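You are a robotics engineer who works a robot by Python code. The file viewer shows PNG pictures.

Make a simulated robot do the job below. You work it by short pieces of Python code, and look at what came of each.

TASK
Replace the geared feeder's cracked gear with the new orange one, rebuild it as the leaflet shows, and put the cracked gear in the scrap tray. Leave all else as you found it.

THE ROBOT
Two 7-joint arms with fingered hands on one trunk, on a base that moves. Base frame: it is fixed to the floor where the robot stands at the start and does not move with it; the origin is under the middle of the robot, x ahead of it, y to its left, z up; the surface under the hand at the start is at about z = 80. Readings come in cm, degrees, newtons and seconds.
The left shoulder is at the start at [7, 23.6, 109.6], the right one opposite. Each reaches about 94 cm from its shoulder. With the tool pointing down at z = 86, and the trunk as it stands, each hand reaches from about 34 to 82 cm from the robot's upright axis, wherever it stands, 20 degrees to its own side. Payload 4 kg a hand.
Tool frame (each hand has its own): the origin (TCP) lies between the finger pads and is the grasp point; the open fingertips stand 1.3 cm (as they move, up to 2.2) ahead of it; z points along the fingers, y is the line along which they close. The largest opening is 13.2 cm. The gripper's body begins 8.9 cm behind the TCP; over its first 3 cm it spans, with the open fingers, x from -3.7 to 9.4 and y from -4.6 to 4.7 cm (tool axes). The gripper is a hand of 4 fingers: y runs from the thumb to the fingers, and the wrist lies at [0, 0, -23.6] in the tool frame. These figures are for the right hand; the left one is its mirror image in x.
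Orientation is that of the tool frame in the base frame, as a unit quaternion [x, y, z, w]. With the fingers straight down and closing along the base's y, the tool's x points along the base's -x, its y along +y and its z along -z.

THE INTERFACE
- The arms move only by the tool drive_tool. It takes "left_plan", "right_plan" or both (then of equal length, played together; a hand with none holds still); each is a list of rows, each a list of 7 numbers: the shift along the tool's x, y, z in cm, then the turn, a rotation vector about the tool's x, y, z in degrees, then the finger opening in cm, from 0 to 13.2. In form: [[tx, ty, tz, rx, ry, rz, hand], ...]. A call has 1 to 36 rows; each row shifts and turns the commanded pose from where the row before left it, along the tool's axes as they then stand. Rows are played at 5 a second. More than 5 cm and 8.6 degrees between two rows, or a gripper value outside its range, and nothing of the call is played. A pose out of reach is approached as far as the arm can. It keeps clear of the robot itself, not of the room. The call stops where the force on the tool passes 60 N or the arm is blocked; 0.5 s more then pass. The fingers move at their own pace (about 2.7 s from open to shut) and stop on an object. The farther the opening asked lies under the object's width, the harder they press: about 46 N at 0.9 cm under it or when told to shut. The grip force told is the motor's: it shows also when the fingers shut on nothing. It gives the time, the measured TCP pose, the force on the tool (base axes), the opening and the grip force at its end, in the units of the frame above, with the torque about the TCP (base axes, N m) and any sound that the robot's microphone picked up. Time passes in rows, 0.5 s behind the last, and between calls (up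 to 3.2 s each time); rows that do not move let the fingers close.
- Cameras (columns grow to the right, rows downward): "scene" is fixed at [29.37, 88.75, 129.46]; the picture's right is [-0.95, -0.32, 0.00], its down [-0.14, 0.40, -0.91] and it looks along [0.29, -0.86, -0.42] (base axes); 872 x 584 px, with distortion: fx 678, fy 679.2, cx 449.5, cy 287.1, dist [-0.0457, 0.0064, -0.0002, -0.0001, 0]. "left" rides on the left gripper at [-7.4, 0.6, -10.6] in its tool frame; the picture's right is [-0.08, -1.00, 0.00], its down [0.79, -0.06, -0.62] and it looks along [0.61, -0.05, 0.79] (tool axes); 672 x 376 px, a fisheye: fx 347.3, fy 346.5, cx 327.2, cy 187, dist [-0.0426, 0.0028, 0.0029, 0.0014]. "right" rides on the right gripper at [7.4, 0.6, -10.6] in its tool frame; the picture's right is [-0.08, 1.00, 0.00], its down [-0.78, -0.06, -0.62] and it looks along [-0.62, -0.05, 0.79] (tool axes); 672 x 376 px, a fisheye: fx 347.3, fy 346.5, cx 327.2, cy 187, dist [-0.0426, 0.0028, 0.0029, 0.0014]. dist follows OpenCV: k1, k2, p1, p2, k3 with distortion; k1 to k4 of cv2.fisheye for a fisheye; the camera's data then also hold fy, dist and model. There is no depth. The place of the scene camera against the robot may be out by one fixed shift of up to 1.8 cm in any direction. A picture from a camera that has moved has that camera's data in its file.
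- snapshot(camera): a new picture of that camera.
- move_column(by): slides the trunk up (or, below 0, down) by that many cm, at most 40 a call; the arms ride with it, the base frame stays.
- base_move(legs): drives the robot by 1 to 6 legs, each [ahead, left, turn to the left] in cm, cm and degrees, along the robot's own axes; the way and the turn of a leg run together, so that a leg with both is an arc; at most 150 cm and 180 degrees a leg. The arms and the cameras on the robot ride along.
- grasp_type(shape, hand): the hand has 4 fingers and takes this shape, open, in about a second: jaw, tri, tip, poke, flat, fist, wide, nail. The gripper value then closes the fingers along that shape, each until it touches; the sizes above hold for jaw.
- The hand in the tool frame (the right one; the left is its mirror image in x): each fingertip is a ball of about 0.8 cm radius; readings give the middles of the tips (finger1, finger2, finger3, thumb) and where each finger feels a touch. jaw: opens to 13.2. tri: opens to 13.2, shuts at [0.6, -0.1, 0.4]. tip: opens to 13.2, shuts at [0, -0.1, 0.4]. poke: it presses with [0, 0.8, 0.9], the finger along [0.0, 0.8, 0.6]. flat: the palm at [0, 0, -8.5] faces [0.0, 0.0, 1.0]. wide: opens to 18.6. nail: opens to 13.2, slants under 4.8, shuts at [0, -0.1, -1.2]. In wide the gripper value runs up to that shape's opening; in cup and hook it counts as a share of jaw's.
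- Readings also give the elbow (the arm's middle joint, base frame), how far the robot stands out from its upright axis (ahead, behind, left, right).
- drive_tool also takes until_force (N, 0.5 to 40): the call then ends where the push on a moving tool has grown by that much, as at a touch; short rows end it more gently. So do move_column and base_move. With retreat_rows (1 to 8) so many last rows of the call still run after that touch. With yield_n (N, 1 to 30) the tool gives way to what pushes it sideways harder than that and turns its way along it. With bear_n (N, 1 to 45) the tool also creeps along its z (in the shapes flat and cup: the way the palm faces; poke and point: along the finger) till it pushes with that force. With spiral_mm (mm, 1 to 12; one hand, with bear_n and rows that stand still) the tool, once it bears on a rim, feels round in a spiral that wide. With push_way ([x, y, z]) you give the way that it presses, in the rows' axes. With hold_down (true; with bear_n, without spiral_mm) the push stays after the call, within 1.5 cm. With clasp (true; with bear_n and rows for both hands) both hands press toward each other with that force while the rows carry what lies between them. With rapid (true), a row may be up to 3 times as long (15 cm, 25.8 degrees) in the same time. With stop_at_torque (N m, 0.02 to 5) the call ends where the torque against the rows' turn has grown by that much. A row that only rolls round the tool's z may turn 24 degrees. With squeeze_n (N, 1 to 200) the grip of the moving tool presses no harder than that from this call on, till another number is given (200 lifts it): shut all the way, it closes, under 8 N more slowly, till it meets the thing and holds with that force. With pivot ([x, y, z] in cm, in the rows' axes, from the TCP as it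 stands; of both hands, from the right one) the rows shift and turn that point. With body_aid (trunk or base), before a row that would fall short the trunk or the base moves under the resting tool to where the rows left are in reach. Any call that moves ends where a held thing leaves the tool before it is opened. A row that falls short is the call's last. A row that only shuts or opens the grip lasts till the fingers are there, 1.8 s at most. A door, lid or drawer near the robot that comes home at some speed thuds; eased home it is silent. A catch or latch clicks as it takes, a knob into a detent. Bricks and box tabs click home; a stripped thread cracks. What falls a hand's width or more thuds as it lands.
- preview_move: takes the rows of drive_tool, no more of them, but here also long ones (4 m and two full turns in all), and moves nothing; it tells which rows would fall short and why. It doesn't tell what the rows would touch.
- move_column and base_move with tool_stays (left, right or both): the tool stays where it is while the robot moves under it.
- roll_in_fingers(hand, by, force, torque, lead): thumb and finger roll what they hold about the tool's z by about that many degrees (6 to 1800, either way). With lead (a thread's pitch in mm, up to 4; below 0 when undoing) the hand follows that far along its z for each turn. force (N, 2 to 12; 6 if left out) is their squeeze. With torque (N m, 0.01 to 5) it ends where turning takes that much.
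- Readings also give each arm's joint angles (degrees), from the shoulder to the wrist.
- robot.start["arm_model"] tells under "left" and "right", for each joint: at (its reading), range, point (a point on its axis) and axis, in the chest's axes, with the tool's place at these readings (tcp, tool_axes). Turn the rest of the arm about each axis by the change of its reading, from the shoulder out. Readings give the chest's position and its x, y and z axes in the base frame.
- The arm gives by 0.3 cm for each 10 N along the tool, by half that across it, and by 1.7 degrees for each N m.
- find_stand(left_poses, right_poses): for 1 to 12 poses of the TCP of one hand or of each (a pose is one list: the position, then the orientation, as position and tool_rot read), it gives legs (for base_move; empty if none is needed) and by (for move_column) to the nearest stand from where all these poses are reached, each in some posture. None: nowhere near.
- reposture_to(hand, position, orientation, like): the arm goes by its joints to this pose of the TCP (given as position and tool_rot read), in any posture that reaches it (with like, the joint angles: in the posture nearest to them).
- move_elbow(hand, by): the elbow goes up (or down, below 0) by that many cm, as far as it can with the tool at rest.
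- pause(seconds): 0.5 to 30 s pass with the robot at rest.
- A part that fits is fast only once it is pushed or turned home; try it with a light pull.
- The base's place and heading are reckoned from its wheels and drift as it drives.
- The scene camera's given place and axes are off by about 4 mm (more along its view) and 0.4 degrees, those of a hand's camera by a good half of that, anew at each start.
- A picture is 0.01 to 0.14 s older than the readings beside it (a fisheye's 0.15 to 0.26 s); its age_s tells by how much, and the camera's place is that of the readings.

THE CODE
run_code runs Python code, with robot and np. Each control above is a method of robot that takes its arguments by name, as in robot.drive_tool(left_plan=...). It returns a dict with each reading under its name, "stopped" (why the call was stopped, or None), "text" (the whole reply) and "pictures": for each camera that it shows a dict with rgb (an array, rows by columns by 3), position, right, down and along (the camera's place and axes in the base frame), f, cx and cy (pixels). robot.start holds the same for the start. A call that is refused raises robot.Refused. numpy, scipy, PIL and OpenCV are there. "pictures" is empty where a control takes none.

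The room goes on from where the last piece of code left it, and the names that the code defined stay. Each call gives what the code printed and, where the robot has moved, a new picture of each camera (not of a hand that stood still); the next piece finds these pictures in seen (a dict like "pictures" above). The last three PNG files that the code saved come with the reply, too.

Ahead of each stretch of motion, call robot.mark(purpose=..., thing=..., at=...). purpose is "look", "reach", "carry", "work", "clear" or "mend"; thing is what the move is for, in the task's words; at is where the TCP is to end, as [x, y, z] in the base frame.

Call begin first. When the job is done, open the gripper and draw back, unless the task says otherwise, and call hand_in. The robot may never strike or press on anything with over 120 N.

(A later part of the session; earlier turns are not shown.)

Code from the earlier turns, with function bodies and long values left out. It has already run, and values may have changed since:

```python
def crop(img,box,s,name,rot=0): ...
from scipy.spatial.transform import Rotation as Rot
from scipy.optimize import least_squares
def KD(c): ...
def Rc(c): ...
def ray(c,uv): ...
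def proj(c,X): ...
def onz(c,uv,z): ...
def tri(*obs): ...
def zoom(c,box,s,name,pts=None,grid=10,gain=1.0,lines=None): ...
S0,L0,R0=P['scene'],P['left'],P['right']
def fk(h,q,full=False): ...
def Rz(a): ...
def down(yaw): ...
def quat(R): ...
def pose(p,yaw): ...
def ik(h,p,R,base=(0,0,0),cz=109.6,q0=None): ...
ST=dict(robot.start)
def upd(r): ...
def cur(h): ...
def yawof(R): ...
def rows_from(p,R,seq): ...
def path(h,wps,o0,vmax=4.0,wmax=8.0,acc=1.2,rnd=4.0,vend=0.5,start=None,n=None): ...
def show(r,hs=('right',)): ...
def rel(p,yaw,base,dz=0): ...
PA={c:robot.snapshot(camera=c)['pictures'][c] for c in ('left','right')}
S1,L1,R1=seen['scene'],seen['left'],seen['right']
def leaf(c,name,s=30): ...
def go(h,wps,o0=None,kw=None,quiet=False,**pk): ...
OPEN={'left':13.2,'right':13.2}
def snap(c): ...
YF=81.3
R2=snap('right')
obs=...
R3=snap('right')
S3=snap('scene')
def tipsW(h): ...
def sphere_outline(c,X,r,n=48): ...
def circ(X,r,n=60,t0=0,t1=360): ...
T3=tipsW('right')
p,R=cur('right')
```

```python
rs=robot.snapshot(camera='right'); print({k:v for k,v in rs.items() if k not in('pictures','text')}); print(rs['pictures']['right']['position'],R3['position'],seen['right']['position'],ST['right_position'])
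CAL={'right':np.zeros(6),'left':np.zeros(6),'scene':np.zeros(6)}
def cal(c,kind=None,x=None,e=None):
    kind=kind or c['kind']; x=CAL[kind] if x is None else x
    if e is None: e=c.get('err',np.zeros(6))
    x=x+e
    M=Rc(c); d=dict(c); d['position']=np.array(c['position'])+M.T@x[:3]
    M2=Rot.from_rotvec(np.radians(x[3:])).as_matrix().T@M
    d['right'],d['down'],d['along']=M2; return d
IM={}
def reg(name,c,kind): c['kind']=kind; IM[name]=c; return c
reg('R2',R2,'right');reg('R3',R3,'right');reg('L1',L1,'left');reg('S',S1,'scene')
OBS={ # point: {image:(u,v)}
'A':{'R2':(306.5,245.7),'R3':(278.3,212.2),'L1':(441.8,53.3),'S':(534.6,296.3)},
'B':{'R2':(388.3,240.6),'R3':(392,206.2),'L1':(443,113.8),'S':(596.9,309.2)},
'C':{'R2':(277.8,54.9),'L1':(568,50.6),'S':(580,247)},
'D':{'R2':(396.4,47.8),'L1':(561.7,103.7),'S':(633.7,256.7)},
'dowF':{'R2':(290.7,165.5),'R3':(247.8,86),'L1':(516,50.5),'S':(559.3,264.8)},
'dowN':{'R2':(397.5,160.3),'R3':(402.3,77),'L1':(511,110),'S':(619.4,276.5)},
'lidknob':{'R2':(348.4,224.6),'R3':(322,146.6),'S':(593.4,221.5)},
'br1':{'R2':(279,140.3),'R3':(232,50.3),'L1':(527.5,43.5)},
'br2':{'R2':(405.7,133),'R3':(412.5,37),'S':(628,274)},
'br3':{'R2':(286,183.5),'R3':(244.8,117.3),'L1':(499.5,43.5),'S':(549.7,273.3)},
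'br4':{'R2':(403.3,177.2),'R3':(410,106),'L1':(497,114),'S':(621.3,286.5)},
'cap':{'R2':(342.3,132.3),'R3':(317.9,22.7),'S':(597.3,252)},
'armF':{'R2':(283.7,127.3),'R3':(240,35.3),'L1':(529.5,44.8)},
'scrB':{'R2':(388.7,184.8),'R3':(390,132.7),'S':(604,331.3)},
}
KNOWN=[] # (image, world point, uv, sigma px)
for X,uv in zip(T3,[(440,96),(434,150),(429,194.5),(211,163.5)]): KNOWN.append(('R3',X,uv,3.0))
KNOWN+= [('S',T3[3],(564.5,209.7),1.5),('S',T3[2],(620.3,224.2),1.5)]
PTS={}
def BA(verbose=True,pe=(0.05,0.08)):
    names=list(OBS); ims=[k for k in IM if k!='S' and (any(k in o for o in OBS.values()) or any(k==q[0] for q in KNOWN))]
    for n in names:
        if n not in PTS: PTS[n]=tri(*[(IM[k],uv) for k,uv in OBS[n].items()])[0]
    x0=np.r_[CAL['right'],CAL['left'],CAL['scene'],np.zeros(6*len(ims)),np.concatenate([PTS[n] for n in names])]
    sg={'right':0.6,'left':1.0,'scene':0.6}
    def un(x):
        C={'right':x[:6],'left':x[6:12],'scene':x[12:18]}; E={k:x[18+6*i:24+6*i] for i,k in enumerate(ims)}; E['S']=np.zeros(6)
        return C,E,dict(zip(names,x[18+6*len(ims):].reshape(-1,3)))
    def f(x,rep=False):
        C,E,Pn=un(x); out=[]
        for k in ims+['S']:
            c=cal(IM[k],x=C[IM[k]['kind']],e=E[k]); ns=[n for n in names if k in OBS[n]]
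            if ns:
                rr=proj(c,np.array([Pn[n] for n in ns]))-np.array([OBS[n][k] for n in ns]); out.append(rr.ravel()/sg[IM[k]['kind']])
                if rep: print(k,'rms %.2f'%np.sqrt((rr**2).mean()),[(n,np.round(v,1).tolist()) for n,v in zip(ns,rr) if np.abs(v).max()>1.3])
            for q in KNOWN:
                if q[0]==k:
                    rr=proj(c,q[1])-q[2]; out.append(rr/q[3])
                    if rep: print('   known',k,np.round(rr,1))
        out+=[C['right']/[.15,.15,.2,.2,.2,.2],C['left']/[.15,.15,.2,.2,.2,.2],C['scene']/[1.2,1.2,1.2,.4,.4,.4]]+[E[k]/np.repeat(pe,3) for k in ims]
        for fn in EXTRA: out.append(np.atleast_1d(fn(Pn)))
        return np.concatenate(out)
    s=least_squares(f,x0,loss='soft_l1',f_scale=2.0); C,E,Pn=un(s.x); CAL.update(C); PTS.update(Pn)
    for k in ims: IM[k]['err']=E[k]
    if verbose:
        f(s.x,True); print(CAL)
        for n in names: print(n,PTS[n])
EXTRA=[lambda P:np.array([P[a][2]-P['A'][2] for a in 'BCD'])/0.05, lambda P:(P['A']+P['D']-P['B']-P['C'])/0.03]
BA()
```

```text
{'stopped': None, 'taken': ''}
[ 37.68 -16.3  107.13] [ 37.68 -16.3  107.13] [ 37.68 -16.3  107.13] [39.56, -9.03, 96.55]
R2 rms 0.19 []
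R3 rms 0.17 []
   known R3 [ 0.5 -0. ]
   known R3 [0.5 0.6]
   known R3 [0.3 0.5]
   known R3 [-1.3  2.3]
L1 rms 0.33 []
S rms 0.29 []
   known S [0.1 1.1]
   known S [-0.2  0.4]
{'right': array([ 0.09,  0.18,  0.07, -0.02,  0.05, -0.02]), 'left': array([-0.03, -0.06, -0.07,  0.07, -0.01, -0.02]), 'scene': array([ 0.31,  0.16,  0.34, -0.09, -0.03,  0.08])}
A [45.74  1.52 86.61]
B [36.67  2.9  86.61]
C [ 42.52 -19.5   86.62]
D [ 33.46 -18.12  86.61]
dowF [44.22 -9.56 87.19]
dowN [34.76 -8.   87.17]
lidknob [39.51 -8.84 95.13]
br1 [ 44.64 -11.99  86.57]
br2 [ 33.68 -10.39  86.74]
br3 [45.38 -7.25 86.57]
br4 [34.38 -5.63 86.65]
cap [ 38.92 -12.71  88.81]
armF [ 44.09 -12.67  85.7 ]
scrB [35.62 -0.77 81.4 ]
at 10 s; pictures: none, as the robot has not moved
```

```python
TB=np.array([39.5,-8.8]); CP=np.array([38.92,-12.7])
def C3(xy,z,r): return circ([xy[0],xy[1],z],r)
mod=[C3(TB,95.13,0.7),C3(TB,93.9,2.1),C3(TB,87.4,2.25),C3(TB,87.4,1.9),C3(CP,88.8,0.75),C3(CP,87.0,1.25)]+[C3(PTS[k],86.61,1.2) for k in 'ABCD']
def ov(c,box,s,name,mod,**k):
    cc=cal(c); zoom(c,box,s,name,lines=[proj(cc,m) for m in mod],**k)
ov(R2,(255,20,420,260),5,'a.png',mod); ov(R3,(230,0,420,230),5,'b.png',mod); ov(S1,(515,210,650,360),8,'c.png',mod)
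Sc=cal(S1)
def zat(c,uv,xy):
    d=ray(c,uv); p=c['position']; t=((np.array(xy[:2])-p[:2])@d[:2])/(d[:2]@d[:2]); return (p+t*d)
print('table by base corner',tri((Sc,(602,350)),(cal(L1),(425.5,108))),zat(Sc,(601.3,356),[35.35,4.1]),zat(Sc,(519.7,336.5),[47.3,2.4]))
print('knob',tri((Sc,(577,283.3)),(cal(L1),(479,84))))
```

```text
table by base corner (array([35.31,  4.45, 81.21]), [array([-0.2,  0.1]), array([0.1, 0.2])]) [35.31  4.1  80.06] [47.46  2.43 80.15]
knob (array([40.41, -2.89, 87.49]), [array([ 0.1, -0.1]), array([-0.1, -0.1])])
at 10 s; pictures: a.png, b.png, c.png
```

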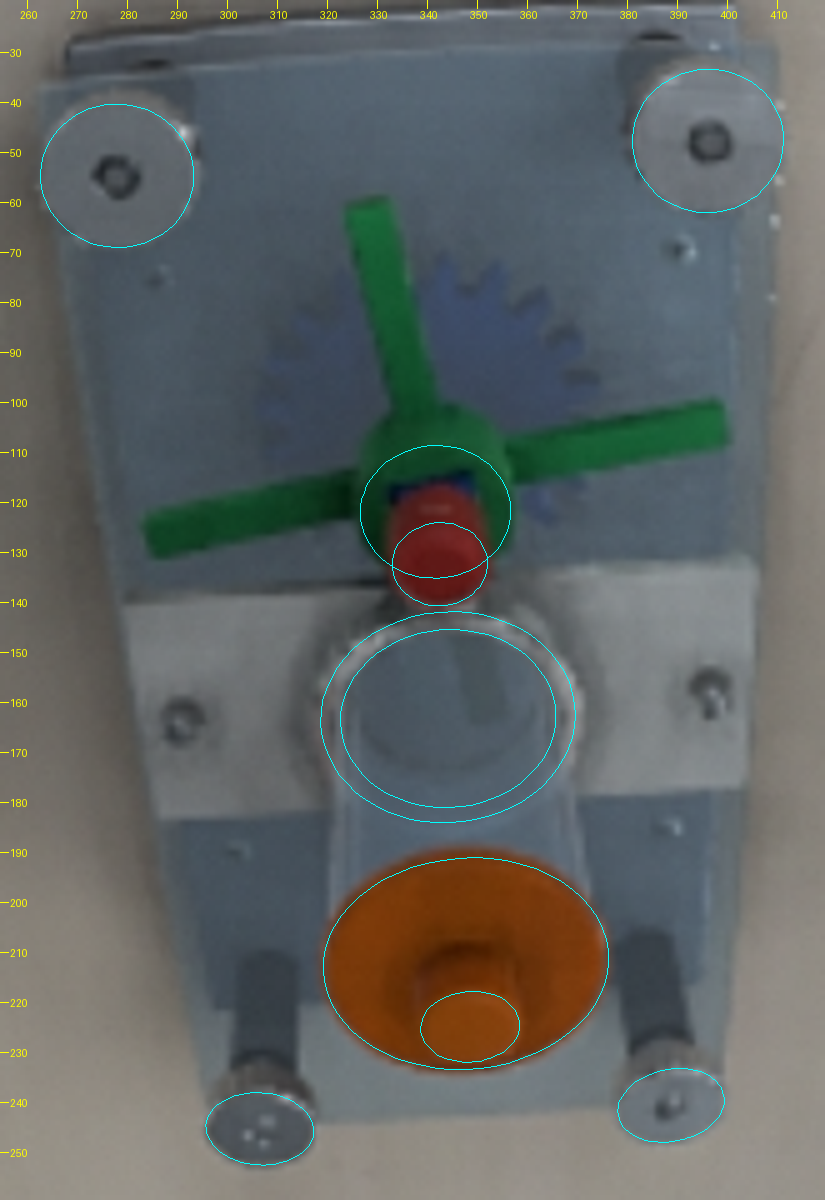

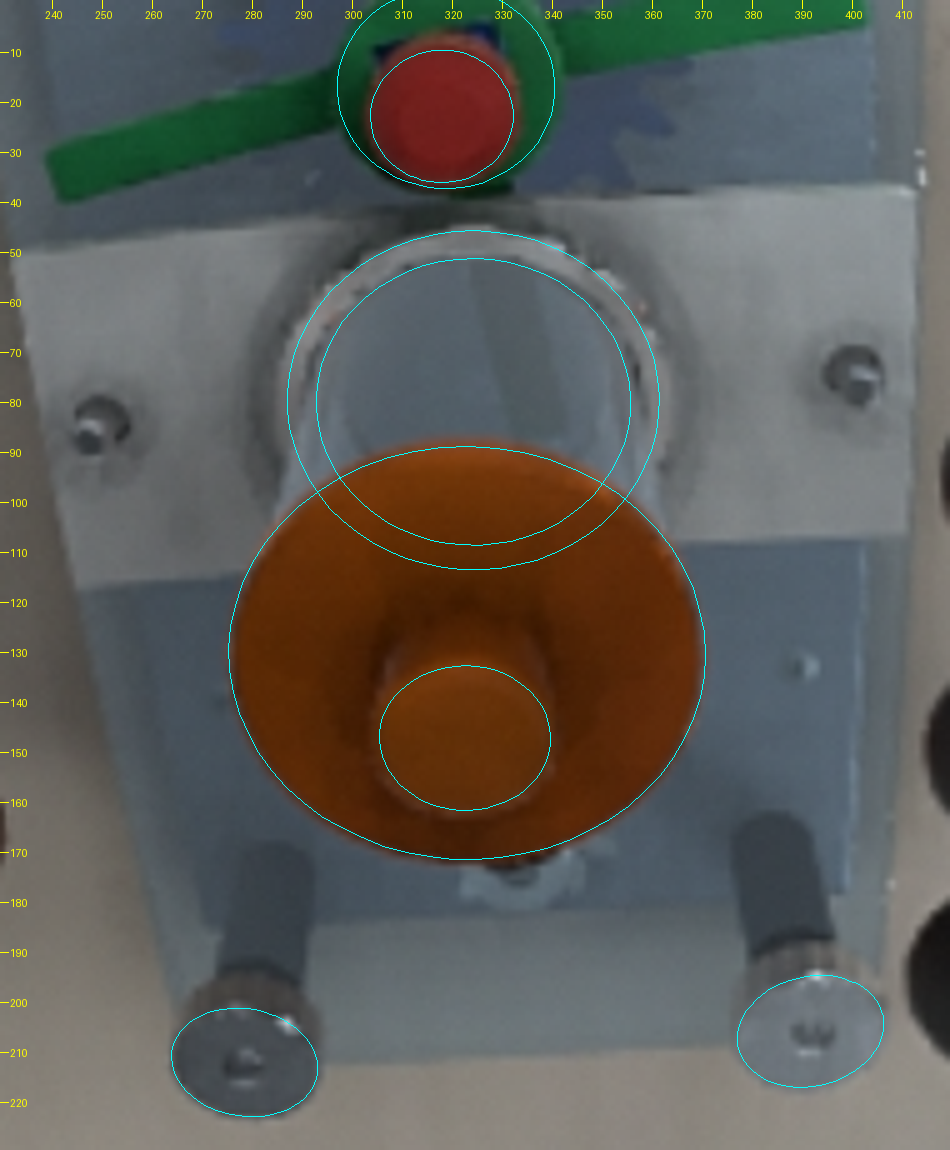

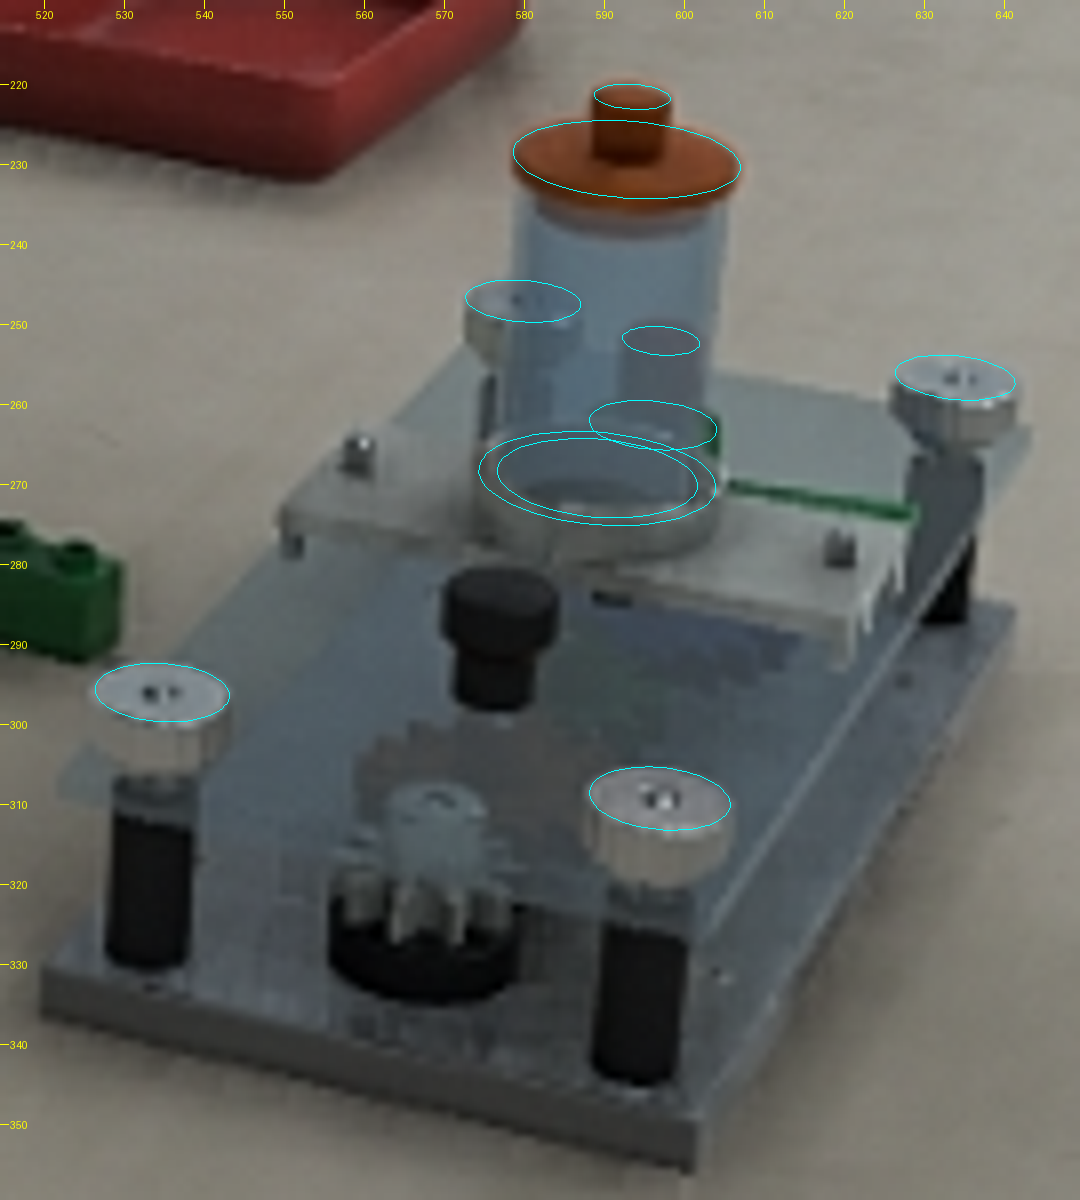

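```python
MOUNT={'right':np.array([7.4,0.6,-10.6]),'left':np.array([-7.4,0.6,-10.6])}
def camtool(c,h):
    # tool pose implied by the camera's data
    M={'right':np.array([[-0.0776,0.997,0],[-0.785,-0.061,-0.6165],[-0.6146,-0.0478,0.7874]]),'left':np.array([[-0.0776,-0.997,0],[0.785,-0.061,-0.6165],[0.6146,-0.0478,0.7874]])}[h]
    U,_,Vt=np.linalg.svd(M); M=U@Vt
    R=Rc(c).T@M; return c['position']-R@MOUNT[h],R
for c in (R0,PA['right'],R1,R2,R3):
    p,R=camtool(c,'right'); print(p,'%.2f'%yawof(R),np.round(R[:,2]*100,2))
def grip(h,o,sq,n=1,**kw):
    r=upd(robot.drive_tool(**{h+'_plan':[[0,0,0,0,0,0,o]]*n},squeeze_n=sq,**kw)); OPEN[h]=o; show(r,(h,)); return r
robot.mark(purpose='reach',thing='hopper tube with its lid',at=[39.5,-8.8,92.2])
r=go('right',[((39.5,-8.8,92.2),down(YF),5.6)],kw=dict(until_force=6))
R4=reg('R4',snap('right'),'right'); p,R=camtool(R4,'right'); print('cam tool',p,yawof(R))
if r['stopped'] is None:
    r=grip('right',0,14)
    R5=reg('R5',snap('right'),'right'); p,R=camtool(R5,'right'); print('cam tool',p,yawof(R))
    zoom(snap('scene'),(540,170,670,310),7,'b.png',grid=10)
```

```text
[ 60.19 -20.32 100.38] 0.00 [  -0.01   -0.01 -100.  ]
[ 60.38 -20.25 115.21] -0.04 [  -0.19   -0.04 -100.  ]
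[ 53.23 -26.79 115.44] -22.84 [  -0.06    0.13 -100.  ]
[ 38.91 -18.82 102.09] 81.63 [  -0.22   -0.38 -100.  ]
[39.39 -9.02 96.57] 81.52 [   0.27    0.48 -100.  ]
t 12.4 stopped None
right [39.49 -8.94 92.39] yaw 81.1 z [ 0.   -0.01 -1.  ] F [0.0, 0.9, 0.6] T [-0.01, -0.02, 0.01] open 5.67 grip 0.2 q [117.3, 21.5, -123.5, 125.2, -57.7, 8.1, -5.1]
  tips [[2.3, 3.62, 0.58], [-0.04, 3.61, 0.49], [-2.27, 3.66, 0.55], [-0.01, -3.78, 0.41]]
   right joints allow a turn about the tool's z of [180.0, -170.0]
cam tool [39.53 -8.86 92.34] 81.04561987088042
t 13.9 stopped None
right [39.49 -8.94 92.41] yaw 81.1 z [ 0.   -0.01 -1.  ] F [-0.1, 0.5, 0.6] T [-0.01, 0.0, 0.04] open 3.07 grip 0.0 q [117.3, 21.5, -123.4, 125.3, -57.7, 8.1, -5.1]
  tips [[2.4, 1.51, 0.44], [0.08, 2.63, 0.63], [-2.34, 1.5, 0.55], [0.05, -3.01, 0.31]]
   left_mean force [0.03, -0.05, 0.14]
   right_mean force [-0.18, -0.16, -0.09]
   right_touch [None, [-0.08, 1.86, 0.61], None, [-0.12, -2.08, 0.29]]
   right joints allow a turn about the tool's z of [180.0, -170.0]
cam tool [39.53 -8.86 92.36] 81.04489778203613
at 14 s; pictures: scene, right, b.png
```

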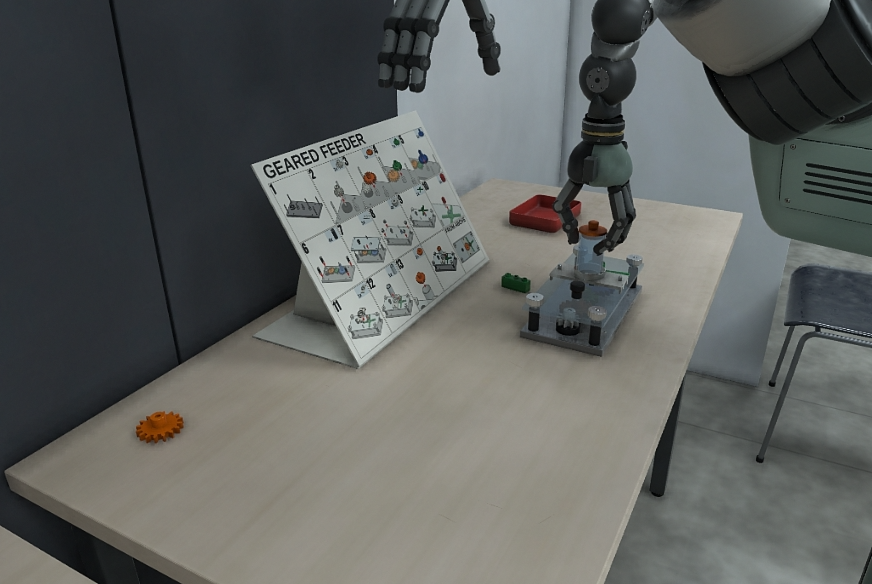

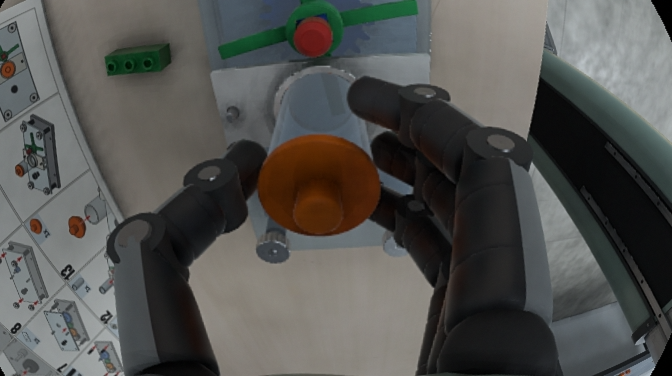

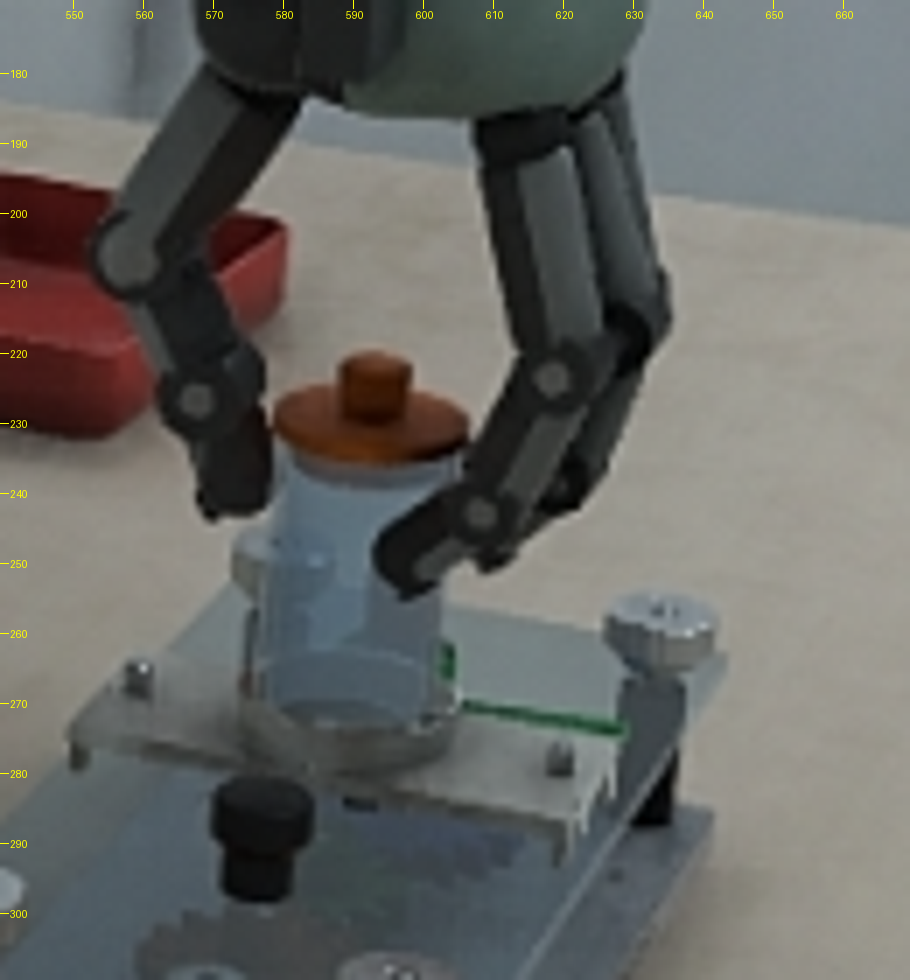

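```python
r=upd(robot.pause(seconds=0.6)); show(r); print(r['text'])
```

```text
t 14.6 stopped None
right [39.47 -8.94 92.42] yaw 81.1 z [ 0.   -0.01 -1.  ] F [0.3, 0.1, -0.9] T [0.0, -0.02, 0.0] open 2.75 grip 5.7 q [117.3, 21.5, -123.4, 125.3, -57.7, 8.1, -5.1]
  tips [[2.36, 0.88, 0.58], [-0.03, 2.6, 0.52], [-2.34, 1.5, 0.55], [-0.01, -2.99, 0.4]]
   left_mean force [0.0, -0.04, 0.03]
   right_mean force [-0.13, -0.29, 0.26]
   right_touch [[1.69, 0.54, 0.57], [-0.13, 1.86, 0.49], [-1.69, 1.08, 0.47], [-0.04, -2.24, 0.42]]
t: 14.6
left_position: [54.41, 14.62, 118.93]
left_tool_rot: [0.197, 0.98, 0.0, -0.002]
left_contact_force: [-0.6, 0.3, 0.7]
left_mean force: [0.0, -0.04, 0.03]
left_ft_torque: [0.01, 0.01, 0.0]
left_opening: 13.19
left_finger_force: 0.1
left_shape: jaw
left_fingertips: [[-2.24, 7.38, 0.52], [0.0, 7.46, 0.53], [2.33, 7.4, 0.44], [-0.05, -7.65, 0.39]]
left_joint angles: [144.2, 33.9, -114.2, 110.8, -83.8, 43.6, -110.4]
left_elbow: [45.28, 42.9, 148.41]
right_position: [39.47, -8.94, 92.42]
right_tool_rot: [-0.65, 0.76, -0.003, 0.0]
right_contact_force: [0.3, 0.1, -0.9]
right_mean force: [-0.13, -0.29, 0.26]
right_ft_torque: [0.0, -0.02, 0.0]
right_opening: 2.75
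right_finger_force: 5.7
right_shape: jaw
right_fingertips: [[2.36, 0.88, 0.58], [-0.03, 2.6, 0.52], [-2.34, 1.5, 0.55], [-0.01, -2.99, 0.4]]
right_touch: [[1.69, 0.54, 0.57], [-0.13, 1.86, 0.49], [-1.69, 1.08, 0.47], [-0.04, -2.24, 0.42]]
right_joint angles: [117.3, 21.5, -123.4, 125.3, -57.7, 8.1, -5.1]
right_elbow: [27.09, -29.85, 138.35]
trunk travel left (down, up): [-72.4, 21.6]
robot x, y, heading: [5.99, 15.81, -22.7]
stands out: [55.2, 28.8, 48.2, 41.3]
chest position: [6.19, 15.53, 124.52]
chest axes: [[0.922, -0.3873, -0.0032], [0.3873, 0.922, -0.0003], [0.0031, -0.001, 1.0]]
at 15 s; pictures: scene, right
```

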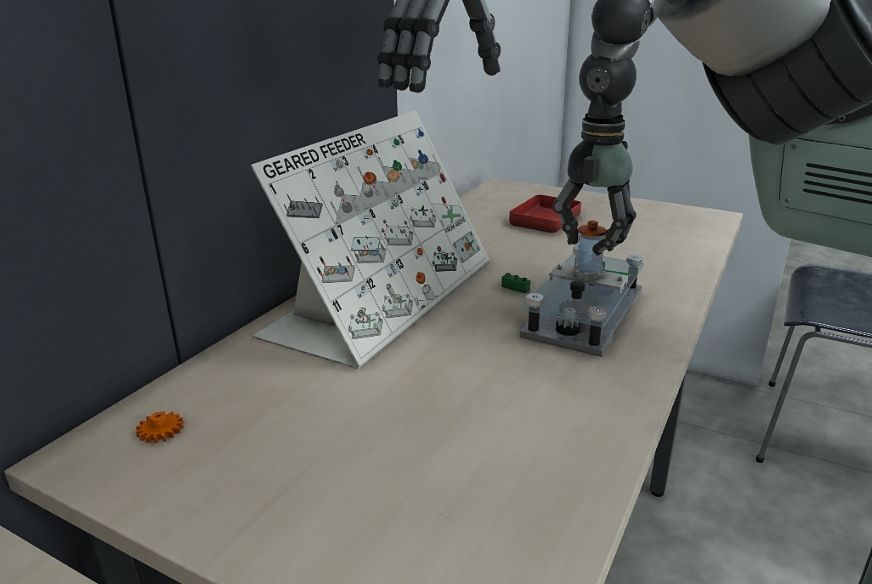

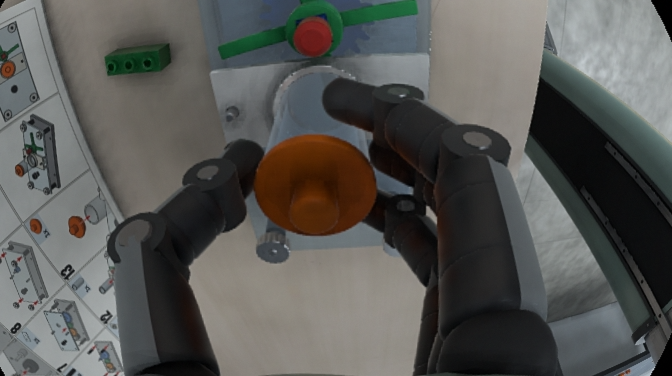

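```python
HOME={}
HOME['tube']=cur('right')
robot.mark(purpose='carry',thing='hopper tube with its lid',at=[39.5,-8.9,95.4])
r=upd(robot.drive_tool(right_plan=[[0,0,0,0,0,0,0]]*2+[[0,0,-0.3,0,0,0,0]]*2+[[0,0,-0.6,0,0,0,0]]*4,until_force=10)); show(r)
zoom(snap('scene'),(540,150,670,310),7,'b.png',grid=10)
```

```text
t 16.8 stopped None
right [39.55 -8.98 95.26] yaw 81.1 z [ 0.   -0.01 -1.  ] F [0.7, -0.3, -0.4] T [-0.01, 0.0, -0.01] open 2.61 grip 9.6 q [121.6, 22.6, -121.8, 126.6, -58.5, 12.5, -4.4]
  tips [[2.3, 0.8, 0.43], [-0.04, 2.51, 0.52], [-2.31, 1.41, 0.52], [-0.01, -2.8, 0.36]]
   right_touch [[1.68, 0.53, 0.45], [-0.07, 1.93, 0.55], [-1.85, 0.99, 0.52], [-0.09, -2.14, 0.35]]
   right joints allow a turn about the tool's z of [180.0, -170.0]
at 17 s; pictures: scene, right, b.png
```

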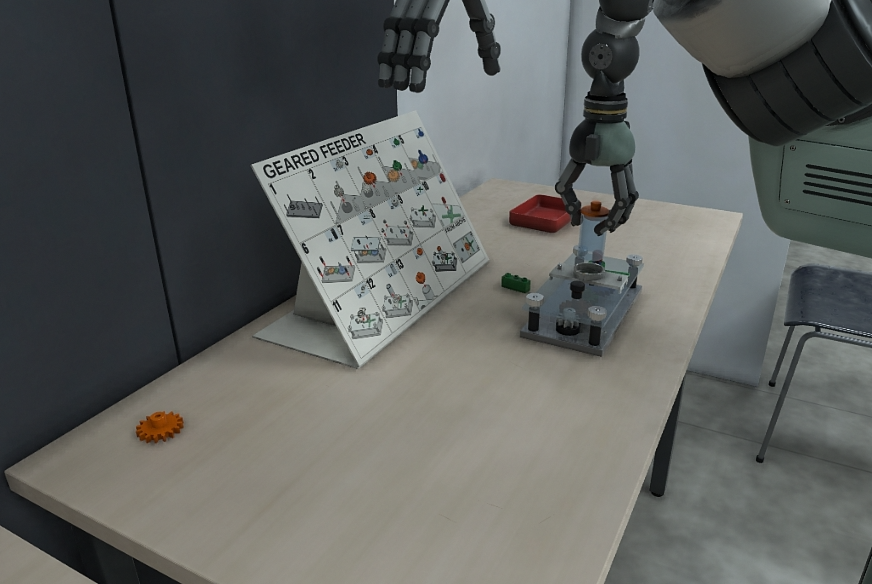

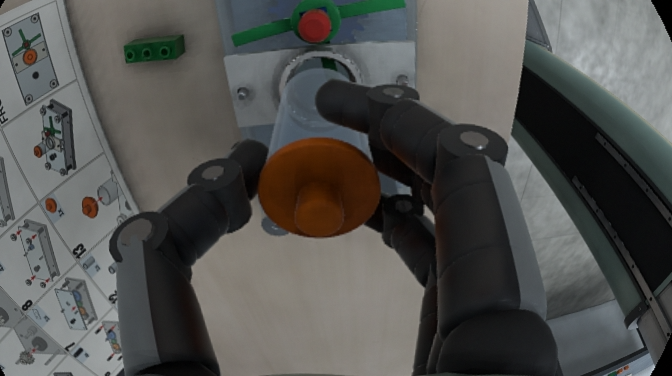

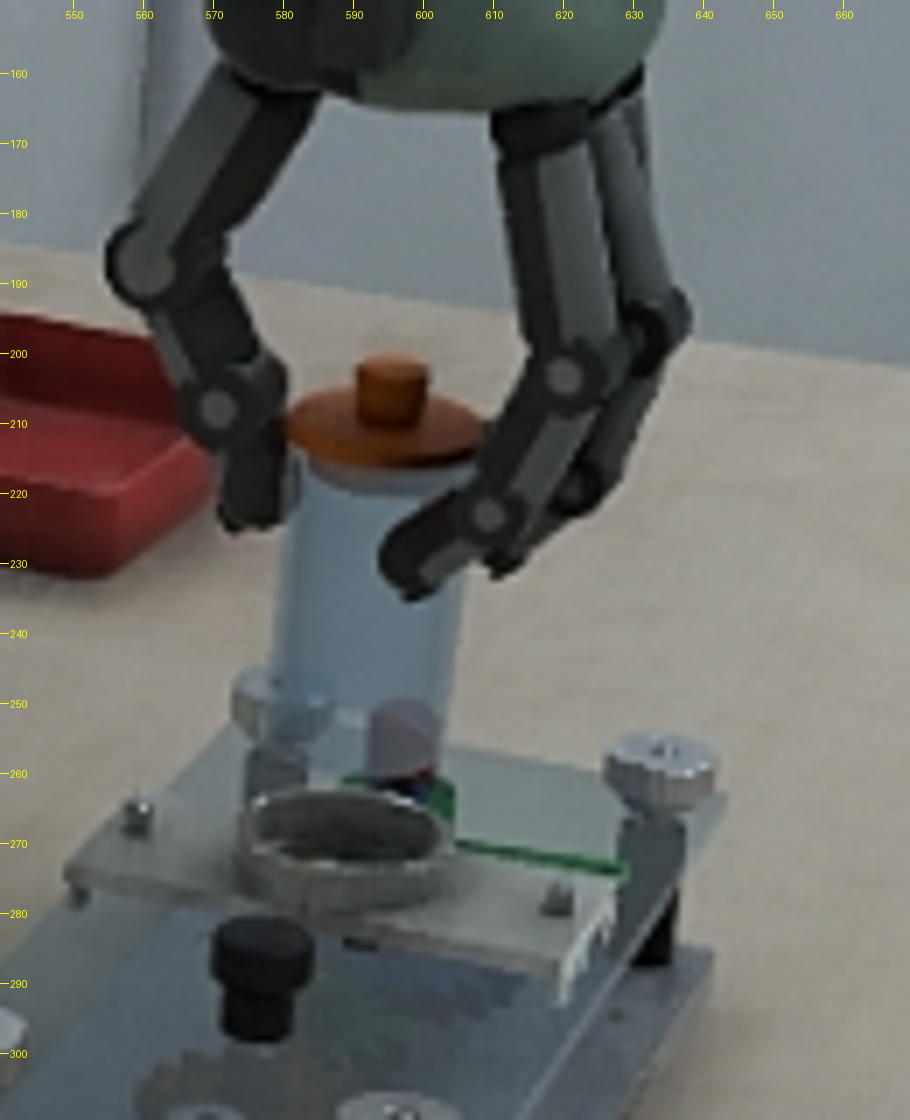

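```python
U=np.array([np.cos(np.radians(-98.7)),np.sin(np.radians(-98.7)),0]); V=np.array([-U[1],U[0],0]); O=np.array([39.6,-8.3,0])
def F(u,v,z): return O+u*U+v*V+[0,0,z]
print(V,F(33,-1,86))
SPOT={'tube':F(33,-1,0)}
s=SPOT['tube']; p,_=cur('right')
robot.mark(purpose='carry',thing='hopper tube with its lid',at=list(s+[0,0,86]))
r=go('right',[((p[0],p[1],98.0),down(YF),0),(F(16,-0.5,97.5),down(YF),0),(s+[0,0,93],down(YF),0),(s+[0,0,87.0],down(YF),0)],rnd=3)
def touch(h,dist,f=3,step=0.25,**kw):
    n=int(np.ceil(dist/step)); r=upd(robot.drive_tool(**{h+'_plan':[[0,0,dist/n,0,0,0,OPEN[h]]]*n},until_force=f,**kw)); show(r,(h,)); return r
if r['stopped'] is None: r=touch('right',1.6,2.5,0.2)
zoom(snap('scene'),(560,130,700,270),7,'b.png',grid=10)
```

```text
[ 0.99 -0.15  0.  ] [ 33.62 -40.77  86.  ]
t 20.6 stopped None
right [ 33.53 -40.79  86.81] yaw 81.1 z [-0.  0. -1.] F [-0.7, 0.2, -0.3] T [-0.03, -0.02, 0.05] open 2.62 grip 9.5 q [109.5, 64.4, -127.6, 103.9, -69.0, 3.5, -66.4]
  tips [[2.39, 0.74, 0.44], [-0.04, 2.51, 0.52], [-2.34, 1.34, 0.53], [-0.15, -2.65, 0.4]]
   right_touch [[1.75, 0.61, 0.43], [-0.15, 1.92, 0.45], [-1.84, 0.97, 0.5], [-0.07, -2.07, 0.42]]
   right joints allow a turn about the tool's z of [240.0, -110.0]
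t 21.8 stopped stopped in row 4 (right hand): the force on the tool changed by as much as was asked; the commanded pose now lies on the row's line, as far along as the tool got
right [ 33.41 -40.74  86.58] yaw 81.1 z [-0.  0. -1.] F [-0.1, -0.1, 0.1] T [-0.03, 0.01, 0.01] open 2.58 grip 9.8 q [109.0, 64.3, -127.6, 103.8, -68.5, 3.3, -66.4]
  tips [[2.25, 0.74, 0.53], [-0.04, 2.51, 0.52], [-2.34, 1.34, 0.53], [-0.06, -2.73, 0.36]]
   right_touch [[1.71, 0.56, 0.47], [-0.11, 1.9, 0.35], [-1.83, 0.93, 0.46], [-0.1, -2.11, 0.38]]
   right joints allow a turn about the tool's z of [240.0, -110.0]
   stopped in row 4 (right hand) the force on the tool changed by as much as was asked; the commanded pose now lies on the row's line, as far along as the tool got
at 22 s; pictures: scene, right, b.png
```

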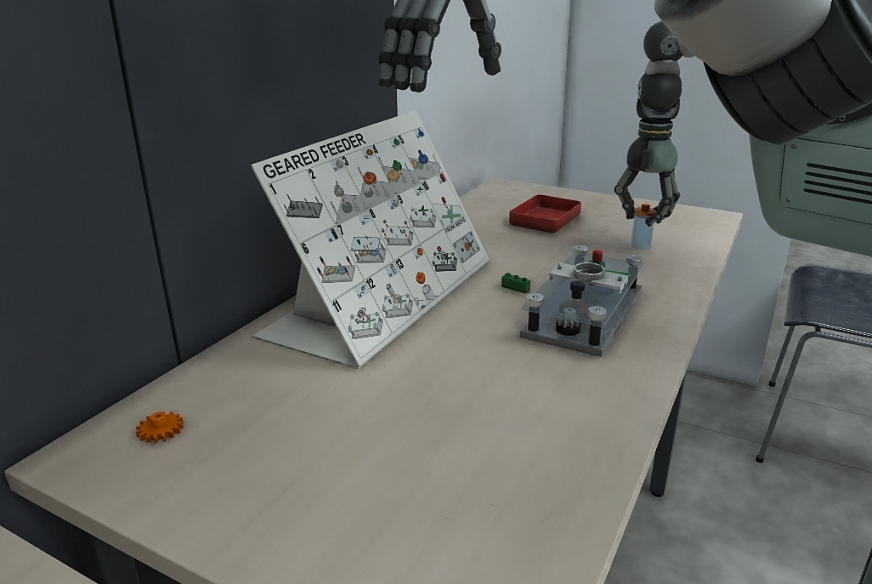

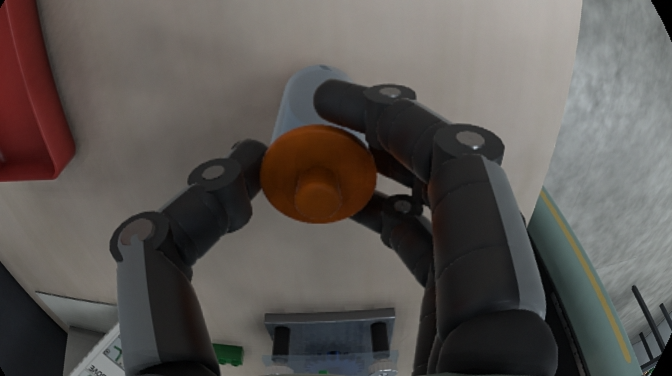

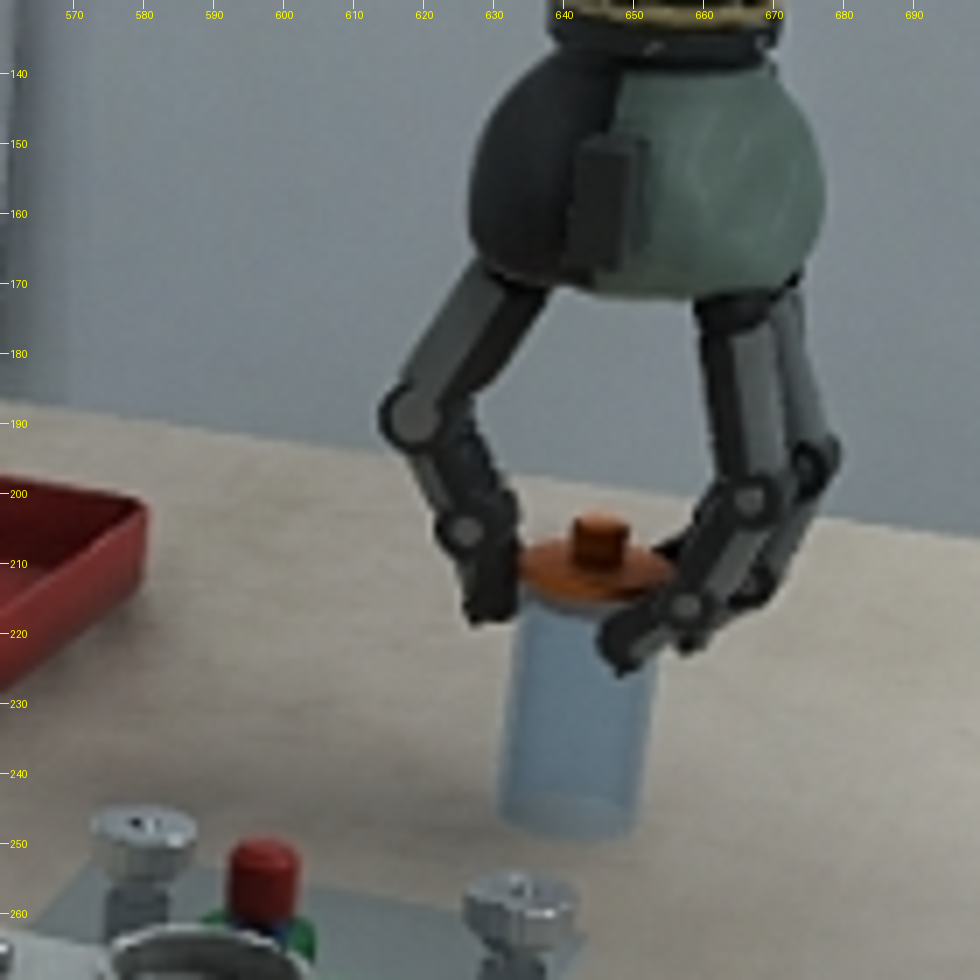

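```python
PARK={'tube':cur('right')}
robot.mark(purpose='clear',thing='hopper tube with its lid',at=list(PARK['tube'][0]))
r=upd(robot.drive_tool(right_plan=[[0,0,0,0,0,0,6.0]])); OPEN['right']=6.0; show(r)
RT=reg('RT',snap('right'),'right')
p,_=cur('right')
robot.mark(purpose='reach',thing='bridge',at=[39.5,-8.8,90])
r=go('right',[((p[0],p[1],93.0),down(YF),8),(F(10,0,94),down(YF),13.2),((39.5,-8.8,90),down(YF),13.2)],rnd=4)
R6=reg('R6',snap('right'),'right'); S6=snap('scene')
zoom(R6,(150,0,510,260),3.5,'a.png'); zoom(S6,(530,190,670,320),8,'b.png'); zoom(RT,(220,30,420,250),4,'c.png')
```

```text
t 23.5 stopped None
right [ 33.4  -40.75  86.55] yaw 81.1 z [-0.  0. -1.] F [-0.3, 0.4, -0.5] T [0.0, -0.06, 0.01] open 6.33 grip 0.1 q [109.0, 64.3, -127.6, 103.8, -68.5, 3.3, -66.5]
  tips [[2.3, 3.93, 0.58], [-0.03, 4.05, 0.49], [-2.23, 3.76, 0.5], [-0.11, -4.23, 0.45]]
   left_mean force [-0.01, 0.04, 0.22]
   right_mean force [0.25, 0.15, 0.39]
   right joints allow a turn about the tool's z of [240.0, -110.0]
t 27.1 stopped None
right [39.51 -8.87 89.88] yaw 81.5 z [-0.    0.01 -1.  ] F [0.1, 0.5, -0.4] T [-0.01, -0.01, 0.06] open 13.2 grip 0.1 q [103.9, 25.9, -112.3, 123.0, -69.7, 1.9, -9.4]
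  tips [[2.25, 7.36, 0.44], [-0.03, 7.35, 0.5], [-2.31, 7.34, 0.52], [-0.07, -7.6, 0.36]]
   right joints allow a turn about the tool's z of [180.0, -170.0]
at 27 s; pictures: scene, right, a.png, b.png, c.png
```

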